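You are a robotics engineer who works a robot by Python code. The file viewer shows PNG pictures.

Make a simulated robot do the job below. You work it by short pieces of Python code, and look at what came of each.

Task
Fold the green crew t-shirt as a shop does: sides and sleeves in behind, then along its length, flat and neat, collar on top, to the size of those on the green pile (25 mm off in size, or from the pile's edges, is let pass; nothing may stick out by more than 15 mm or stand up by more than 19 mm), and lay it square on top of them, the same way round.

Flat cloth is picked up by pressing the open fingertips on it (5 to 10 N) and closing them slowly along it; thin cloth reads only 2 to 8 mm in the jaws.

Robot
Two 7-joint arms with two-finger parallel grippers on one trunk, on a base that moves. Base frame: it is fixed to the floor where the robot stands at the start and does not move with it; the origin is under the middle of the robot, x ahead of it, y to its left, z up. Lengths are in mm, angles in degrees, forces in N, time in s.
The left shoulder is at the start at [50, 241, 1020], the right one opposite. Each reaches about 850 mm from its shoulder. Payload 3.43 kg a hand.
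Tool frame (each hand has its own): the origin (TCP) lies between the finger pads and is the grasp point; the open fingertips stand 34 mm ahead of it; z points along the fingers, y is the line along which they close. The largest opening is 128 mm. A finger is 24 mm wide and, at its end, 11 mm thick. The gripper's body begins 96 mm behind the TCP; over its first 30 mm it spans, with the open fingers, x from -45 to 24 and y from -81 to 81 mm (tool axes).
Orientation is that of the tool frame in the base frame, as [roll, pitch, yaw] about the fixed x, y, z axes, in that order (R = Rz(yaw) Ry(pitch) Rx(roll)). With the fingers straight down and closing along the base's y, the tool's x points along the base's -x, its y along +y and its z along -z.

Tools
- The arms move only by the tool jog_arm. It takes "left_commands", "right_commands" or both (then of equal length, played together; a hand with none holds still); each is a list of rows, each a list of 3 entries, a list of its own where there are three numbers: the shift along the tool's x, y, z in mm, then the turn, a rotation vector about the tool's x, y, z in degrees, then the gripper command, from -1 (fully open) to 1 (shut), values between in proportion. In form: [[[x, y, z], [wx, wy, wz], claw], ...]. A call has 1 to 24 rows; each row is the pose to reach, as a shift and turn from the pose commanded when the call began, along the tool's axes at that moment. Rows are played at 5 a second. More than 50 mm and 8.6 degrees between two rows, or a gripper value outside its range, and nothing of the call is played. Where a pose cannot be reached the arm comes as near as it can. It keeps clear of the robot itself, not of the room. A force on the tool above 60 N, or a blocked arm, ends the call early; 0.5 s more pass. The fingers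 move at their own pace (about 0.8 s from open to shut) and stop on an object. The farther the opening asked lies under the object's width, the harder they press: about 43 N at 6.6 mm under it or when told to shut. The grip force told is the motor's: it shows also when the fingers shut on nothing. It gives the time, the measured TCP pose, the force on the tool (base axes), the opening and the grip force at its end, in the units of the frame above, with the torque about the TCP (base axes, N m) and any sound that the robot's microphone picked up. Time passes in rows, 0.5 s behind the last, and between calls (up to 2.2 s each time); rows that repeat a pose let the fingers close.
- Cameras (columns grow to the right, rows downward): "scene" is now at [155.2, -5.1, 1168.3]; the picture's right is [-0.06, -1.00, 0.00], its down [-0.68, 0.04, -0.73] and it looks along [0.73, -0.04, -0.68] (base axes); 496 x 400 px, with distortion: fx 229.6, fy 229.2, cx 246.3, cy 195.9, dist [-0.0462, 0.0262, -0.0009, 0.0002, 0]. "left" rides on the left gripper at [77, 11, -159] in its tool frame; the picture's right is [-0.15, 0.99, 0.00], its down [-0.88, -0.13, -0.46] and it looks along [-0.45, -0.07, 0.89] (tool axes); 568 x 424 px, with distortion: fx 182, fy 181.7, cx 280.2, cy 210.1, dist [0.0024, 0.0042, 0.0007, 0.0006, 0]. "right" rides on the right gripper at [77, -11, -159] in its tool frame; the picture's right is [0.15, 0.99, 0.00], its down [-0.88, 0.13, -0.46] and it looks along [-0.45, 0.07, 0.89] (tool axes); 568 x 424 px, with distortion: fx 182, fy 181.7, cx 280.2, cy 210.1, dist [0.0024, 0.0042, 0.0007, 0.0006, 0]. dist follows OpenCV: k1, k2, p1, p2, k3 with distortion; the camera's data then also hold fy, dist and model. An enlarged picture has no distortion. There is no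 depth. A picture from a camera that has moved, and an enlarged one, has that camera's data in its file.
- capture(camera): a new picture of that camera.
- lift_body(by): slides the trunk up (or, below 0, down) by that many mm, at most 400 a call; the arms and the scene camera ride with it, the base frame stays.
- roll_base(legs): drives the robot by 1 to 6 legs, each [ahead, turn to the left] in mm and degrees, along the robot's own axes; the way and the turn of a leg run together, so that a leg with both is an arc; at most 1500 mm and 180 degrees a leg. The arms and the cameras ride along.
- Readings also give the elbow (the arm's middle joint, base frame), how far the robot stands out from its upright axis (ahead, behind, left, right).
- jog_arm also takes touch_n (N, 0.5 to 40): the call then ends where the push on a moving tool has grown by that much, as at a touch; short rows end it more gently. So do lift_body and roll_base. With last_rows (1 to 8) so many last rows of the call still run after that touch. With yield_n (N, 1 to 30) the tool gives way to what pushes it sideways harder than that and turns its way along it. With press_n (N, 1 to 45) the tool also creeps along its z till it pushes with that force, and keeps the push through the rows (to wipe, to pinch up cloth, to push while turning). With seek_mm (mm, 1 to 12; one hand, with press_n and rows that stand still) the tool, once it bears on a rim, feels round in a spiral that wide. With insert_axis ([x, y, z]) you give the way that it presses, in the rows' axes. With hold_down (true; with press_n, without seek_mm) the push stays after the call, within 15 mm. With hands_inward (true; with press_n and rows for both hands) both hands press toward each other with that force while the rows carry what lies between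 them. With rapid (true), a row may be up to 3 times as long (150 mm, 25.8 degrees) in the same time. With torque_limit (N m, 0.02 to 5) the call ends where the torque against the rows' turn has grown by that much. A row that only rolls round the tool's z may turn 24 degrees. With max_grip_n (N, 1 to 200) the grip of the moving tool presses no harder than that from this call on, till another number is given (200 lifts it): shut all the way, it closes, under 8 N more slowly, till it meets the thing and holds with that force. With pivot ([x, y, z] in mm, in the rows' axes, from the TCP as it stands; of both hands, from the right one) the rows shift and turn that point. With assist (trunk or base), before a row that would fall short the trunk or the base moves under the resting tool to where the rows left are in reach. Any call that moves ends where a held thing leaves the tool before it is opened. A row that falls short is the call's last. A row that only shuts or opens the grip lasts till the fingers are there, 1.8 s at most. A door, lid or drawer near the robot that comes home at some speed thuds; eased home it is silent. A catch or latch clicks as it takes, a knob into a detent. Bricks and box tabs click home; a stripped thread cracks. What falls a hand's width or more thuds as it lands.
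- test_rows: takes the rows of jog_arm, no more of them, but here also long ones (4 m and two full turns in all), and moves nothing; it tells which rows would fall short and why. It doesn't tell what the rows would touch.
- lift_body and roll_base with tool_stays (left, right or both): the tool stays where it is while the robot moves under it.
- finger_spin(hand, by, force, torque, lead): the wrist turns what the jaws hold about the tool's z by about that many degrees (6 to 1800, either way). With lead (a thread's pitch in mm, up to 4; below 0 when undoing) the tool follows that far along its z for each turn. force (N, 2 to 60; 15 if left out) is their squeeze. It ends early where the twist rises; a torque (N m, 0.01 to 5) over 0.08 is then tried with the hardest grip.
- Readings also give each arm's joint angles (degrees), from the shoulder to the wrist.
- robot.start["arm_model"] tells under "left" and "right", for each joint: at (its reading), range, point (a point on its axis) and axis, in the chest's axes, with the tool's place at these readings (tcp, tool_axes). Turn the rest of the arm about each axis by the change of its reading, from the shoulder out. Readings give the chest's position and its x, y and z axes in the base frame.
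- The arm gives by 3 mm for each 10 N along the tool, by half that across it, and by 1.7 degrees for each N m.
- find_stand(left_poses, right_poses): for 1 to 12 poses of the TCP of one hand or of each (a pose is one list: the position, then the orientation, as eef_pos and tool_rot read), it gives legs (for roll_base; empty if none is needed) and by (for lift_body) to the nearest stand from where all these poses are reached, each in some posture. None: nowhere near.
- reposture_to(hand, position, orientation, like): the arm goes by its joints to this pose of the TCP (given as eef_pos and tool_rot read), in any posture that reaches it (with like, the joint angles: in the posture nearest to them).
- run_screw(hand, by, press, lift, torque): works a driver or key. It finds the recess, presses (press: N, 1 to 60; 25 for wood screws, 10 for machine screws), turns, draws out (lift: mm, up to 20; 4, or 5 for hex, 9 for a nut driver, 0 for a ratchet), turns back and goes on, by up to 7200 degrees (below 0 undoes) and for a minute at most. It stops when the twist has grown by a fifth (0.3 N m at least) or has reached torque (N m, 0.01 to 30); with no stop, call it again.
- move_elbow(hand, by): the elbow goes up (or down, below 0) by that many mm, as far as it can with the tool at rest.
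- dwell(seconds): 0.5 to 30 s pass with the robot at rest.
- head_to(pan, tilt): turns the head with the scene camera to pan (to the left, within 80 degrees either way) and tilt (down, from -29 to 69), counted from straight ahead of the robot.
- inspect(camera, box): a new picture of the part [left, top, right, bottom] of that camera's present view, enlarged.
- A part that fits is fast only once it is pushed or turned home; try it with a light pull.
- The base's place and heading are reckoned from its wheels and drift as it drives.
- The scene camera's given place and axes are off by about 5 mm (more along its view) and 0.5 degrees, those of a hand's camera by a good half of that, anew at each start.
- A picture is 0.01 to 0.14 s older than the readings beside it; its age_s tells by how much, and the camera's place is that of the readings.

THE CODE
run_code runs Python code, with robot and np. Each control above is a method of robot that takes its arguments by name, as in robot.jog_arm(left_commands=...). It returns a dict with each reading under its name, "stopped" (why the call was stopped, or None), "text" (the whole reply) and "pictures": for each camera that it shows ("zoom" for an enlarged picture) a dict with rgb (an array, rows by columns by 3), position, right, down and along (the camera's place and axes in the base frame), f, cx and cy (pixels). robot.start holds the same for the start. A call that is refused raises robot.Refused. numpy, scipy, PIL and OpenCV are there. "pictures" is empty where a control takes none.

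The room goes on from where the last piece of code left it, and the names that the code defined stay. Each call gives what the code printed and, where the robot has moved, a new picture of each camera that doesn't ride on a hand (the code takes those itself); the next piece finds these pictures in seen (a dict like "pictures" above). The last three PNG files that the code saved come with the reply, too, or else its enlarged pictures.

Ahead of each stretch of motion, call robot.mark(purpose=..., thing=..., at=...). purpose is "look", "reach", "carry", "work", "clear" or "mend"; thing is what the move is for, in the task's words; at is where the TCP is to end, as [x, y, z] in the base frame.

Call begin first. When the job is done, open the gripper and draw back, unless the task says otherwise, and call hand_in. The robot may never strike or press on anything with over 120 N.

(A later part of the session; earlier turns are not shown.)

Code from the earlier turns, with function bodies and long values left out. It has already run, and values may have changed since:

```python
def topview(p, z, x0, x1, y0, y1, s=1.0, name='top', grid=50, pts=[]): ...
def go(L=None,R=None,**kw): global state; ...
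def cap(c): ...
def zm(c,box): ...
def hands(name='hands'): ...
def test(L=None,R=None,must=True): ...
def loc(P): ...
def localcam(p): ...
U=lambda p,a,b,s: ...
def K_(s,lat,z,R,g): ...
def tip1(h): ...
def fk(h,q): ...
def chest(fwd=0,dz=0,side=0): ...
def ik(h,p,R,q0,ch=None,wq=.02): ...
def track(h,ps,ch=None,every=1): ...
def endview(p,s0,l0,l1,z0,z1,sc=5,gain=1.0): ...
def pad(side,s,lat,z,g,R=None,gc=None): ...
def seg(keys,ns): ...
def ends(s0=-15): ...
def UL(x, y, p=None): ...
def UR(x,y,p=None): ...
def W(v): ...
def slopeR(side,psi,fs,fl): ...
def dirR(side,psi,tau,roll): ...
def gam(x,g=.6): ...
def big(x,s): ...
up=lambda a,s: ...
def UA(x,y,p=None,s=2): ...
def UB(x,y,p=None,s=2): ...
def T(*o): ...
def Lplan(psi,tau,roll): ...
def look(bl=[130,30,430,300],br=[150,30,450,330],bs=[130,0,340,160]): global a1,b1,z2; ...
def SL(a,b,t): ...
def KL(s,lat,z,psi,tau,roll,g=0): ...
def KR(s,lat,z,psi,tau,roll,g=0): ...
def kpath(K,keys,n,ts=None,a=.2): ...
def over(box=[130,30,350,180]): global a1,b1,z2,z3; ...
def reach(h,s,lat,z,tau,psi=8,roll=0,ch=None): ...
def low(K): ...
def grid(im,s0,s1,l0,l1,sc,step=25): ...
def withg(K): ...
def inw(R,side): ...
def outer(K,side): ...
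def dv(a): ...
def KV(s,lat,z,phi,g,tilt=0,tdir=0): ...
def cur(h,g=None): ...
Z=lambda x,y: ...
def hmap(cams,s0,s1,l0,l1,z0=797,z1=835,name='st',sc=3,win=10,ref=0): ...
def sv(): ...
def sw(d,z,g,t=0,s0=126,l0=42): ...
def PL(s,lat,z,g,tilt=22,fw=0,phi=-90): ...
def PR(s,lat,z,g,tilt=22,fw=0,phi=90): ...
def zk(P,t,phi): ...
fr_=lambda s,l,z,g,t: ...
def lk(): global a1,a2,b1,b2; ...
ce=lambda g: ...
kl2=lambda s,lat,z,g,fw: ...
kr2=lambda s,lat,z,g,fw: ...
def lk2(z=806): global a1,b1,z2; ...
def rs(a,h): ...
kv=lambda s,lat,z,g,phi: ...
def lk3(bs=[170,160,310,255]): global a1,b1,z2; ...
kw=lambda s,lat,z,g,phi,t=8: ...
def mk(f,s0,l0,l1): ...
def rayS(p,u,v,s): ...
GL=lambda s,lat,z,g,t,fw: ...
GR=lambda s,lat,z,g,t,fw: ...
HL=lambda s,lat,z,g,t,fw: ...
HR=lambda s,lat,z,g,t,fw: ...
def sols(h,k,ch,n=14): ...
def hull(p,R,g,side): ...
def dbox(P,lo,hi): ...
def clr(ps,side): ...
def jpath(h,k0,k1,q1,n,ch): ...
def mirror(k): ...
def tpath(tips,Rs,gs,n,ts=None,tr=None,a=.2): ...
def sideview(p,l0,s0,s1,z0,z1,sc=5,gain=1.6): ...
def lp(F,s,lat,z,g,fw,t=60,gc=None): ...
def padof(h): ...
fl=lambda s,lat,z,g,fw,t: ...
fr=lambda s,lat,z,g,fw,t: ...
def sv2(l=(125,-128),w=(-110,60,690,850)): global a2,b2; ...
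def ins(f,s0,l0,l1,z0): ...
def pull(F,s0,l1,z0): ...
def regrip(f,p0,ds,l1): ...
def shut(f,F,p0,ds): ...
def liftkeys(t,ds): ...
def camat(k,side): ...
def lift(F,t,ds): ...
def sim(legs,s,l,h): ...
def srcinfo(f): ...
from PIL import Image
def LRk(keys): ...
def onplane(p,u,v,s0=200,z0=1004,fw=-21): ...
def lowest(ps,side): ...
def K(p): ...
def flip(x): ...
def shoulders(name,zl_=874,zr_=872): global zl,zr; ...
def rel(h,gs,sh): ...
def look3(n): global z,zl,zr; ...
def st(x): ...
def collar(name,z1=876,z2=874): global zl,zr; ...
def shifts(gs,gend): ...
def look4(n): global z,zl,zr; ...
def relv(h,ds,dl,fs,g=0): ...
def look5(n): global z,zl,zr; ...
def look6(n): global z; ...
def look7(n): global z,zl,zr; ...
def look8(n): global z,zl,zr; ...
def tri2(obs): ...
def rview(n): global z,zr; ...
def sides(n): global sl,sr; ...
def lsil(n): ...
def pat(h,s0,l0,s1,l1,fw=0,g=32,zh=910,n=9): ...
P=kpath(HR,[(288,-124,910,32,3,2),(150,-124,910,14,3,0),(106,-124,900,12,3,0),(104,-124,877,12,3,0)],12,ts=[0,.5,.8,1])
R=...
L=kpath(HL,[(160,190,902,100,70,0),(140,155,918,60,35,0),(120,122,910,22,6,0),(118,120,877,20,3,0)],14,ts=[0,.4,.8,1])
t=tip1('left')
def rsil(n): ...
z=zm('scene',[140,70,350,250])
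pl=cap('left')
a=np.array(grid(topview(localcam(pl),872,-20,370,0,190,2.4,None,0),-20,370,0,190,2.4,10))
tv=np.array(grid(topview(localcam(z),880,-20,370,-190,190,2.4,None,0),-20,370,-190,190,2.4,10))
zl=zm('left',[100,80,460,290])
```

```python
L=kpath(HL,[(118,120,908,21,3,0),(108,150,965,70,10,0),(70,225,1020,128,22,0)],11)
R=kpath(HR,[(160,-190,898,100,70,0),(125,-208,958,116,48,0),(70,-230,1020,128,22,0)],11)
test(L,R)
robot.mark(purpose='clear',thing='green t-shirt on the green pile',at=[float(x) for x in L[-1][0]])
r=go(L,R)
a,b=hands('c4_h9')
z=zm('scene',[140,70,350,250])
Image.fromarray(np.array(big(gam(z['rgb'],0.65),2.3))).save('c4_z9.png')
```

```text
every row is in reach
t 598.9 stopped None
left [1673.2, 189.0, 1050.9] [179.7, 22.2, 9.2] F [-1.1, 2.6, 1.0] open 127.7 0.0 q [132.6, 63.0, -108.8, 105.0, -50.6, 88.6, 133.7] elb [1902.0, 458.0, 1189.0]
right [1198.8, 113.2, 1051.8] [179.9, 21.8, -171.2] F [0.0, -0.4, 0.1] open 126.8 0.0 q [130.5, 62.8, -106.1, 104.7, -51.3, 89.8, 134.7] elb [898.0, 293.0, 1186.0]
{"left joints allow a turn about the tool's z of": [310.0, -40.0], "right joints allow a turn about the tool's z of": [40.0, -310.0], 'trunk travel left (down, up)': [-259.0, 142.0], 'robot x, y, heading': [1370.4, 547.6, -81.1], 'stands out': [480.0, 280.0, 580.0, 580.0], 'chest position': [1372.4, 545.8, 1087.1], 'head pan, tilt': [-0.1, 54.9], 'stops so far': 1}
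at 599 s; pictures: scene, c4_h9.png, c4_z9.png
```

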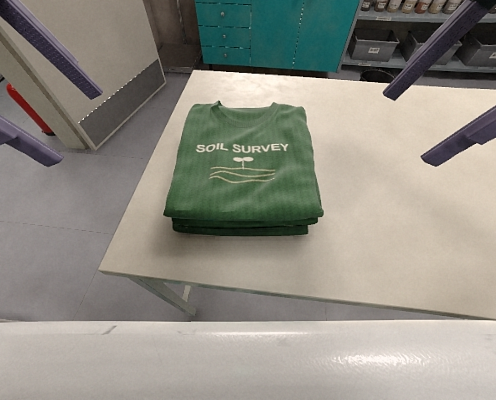

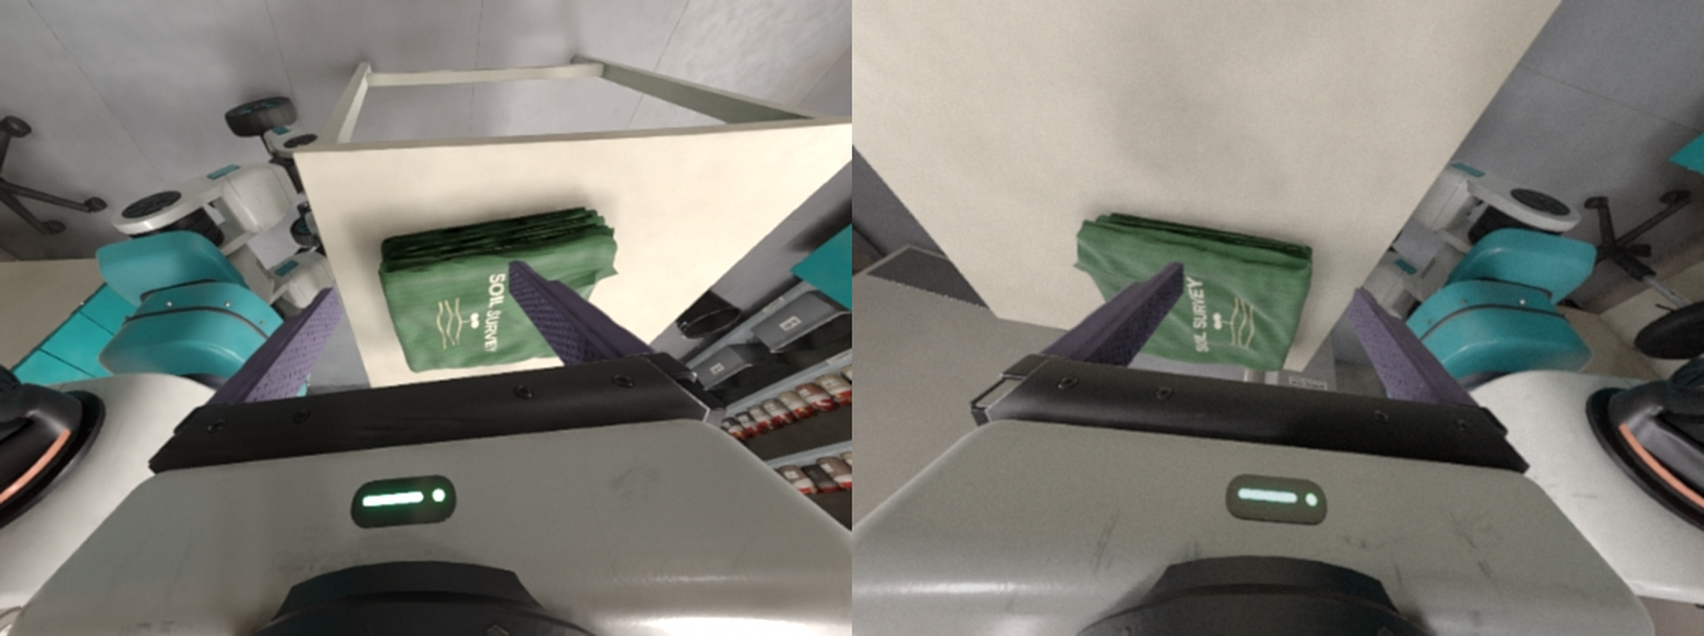

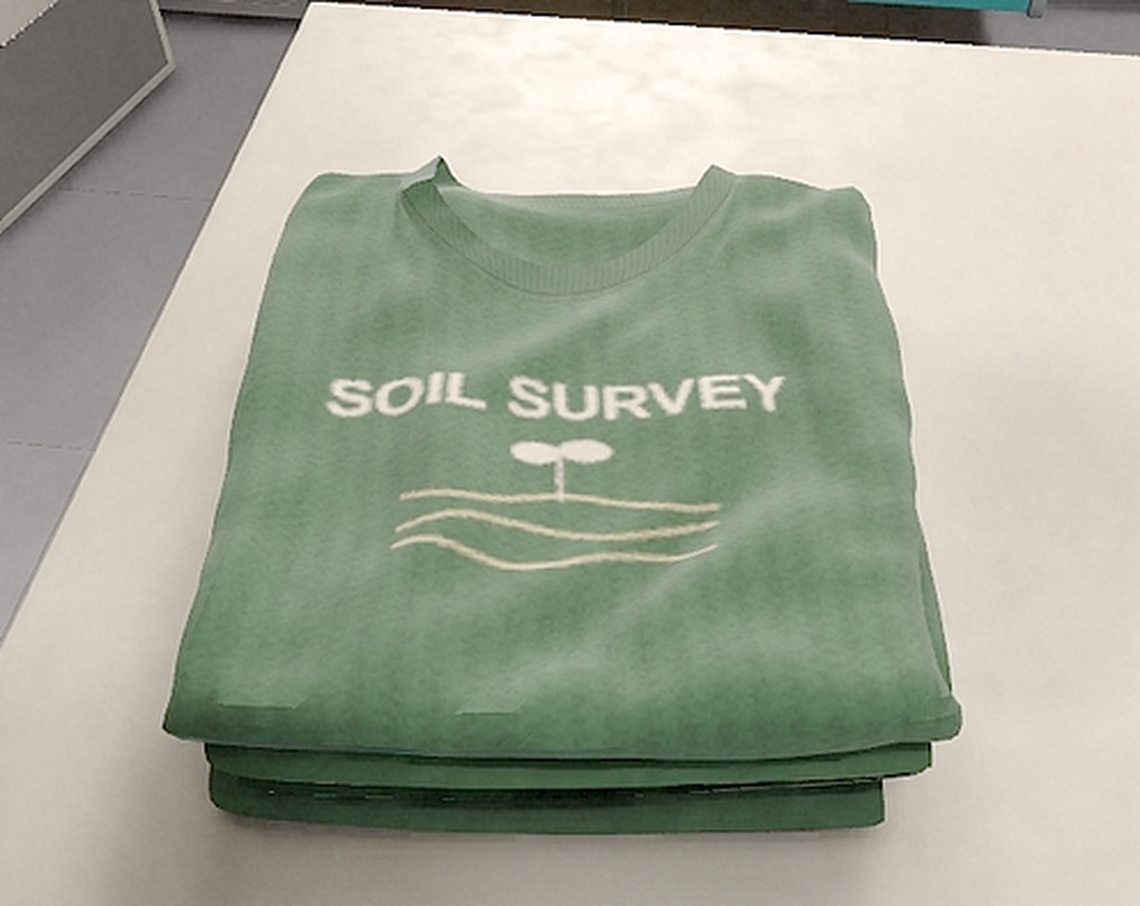

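```python
zl=zm('left',[235,120,425,255]);zr=zm('right',[135,120,325,255])
Image.fromarray(np.array(big(gam(zl['rgb'],0.6),2.2))).save('c4_fl.png')
Image.fromarray(np.array(big(gam(zr['rgb'],0.6),2.2))).save('c4_fr.png')
```

```text
at 599 s; pictures: c4_fl.png, c4_fr.png
```

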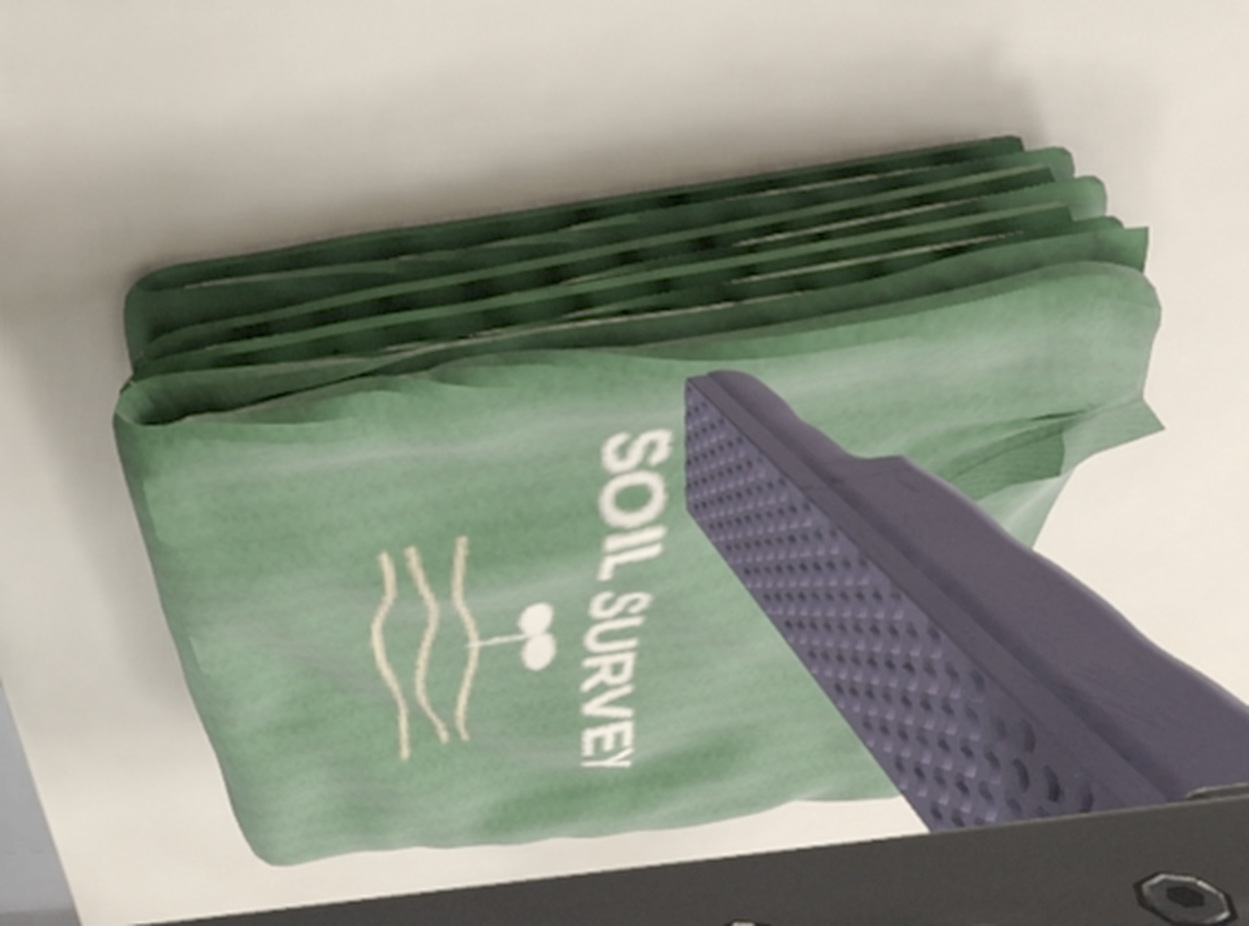

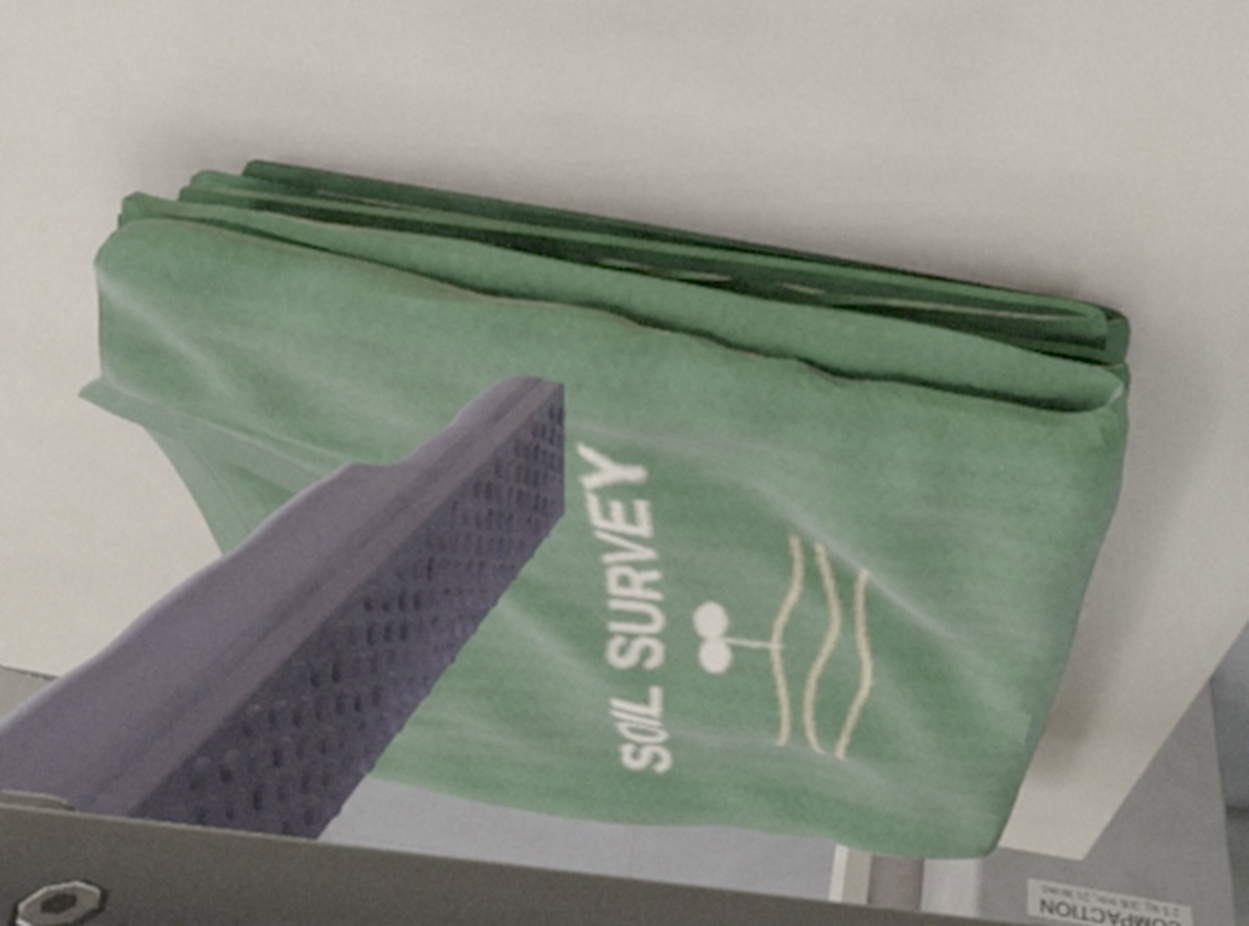

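Request:
hand_in()

```text
Handed in.
```

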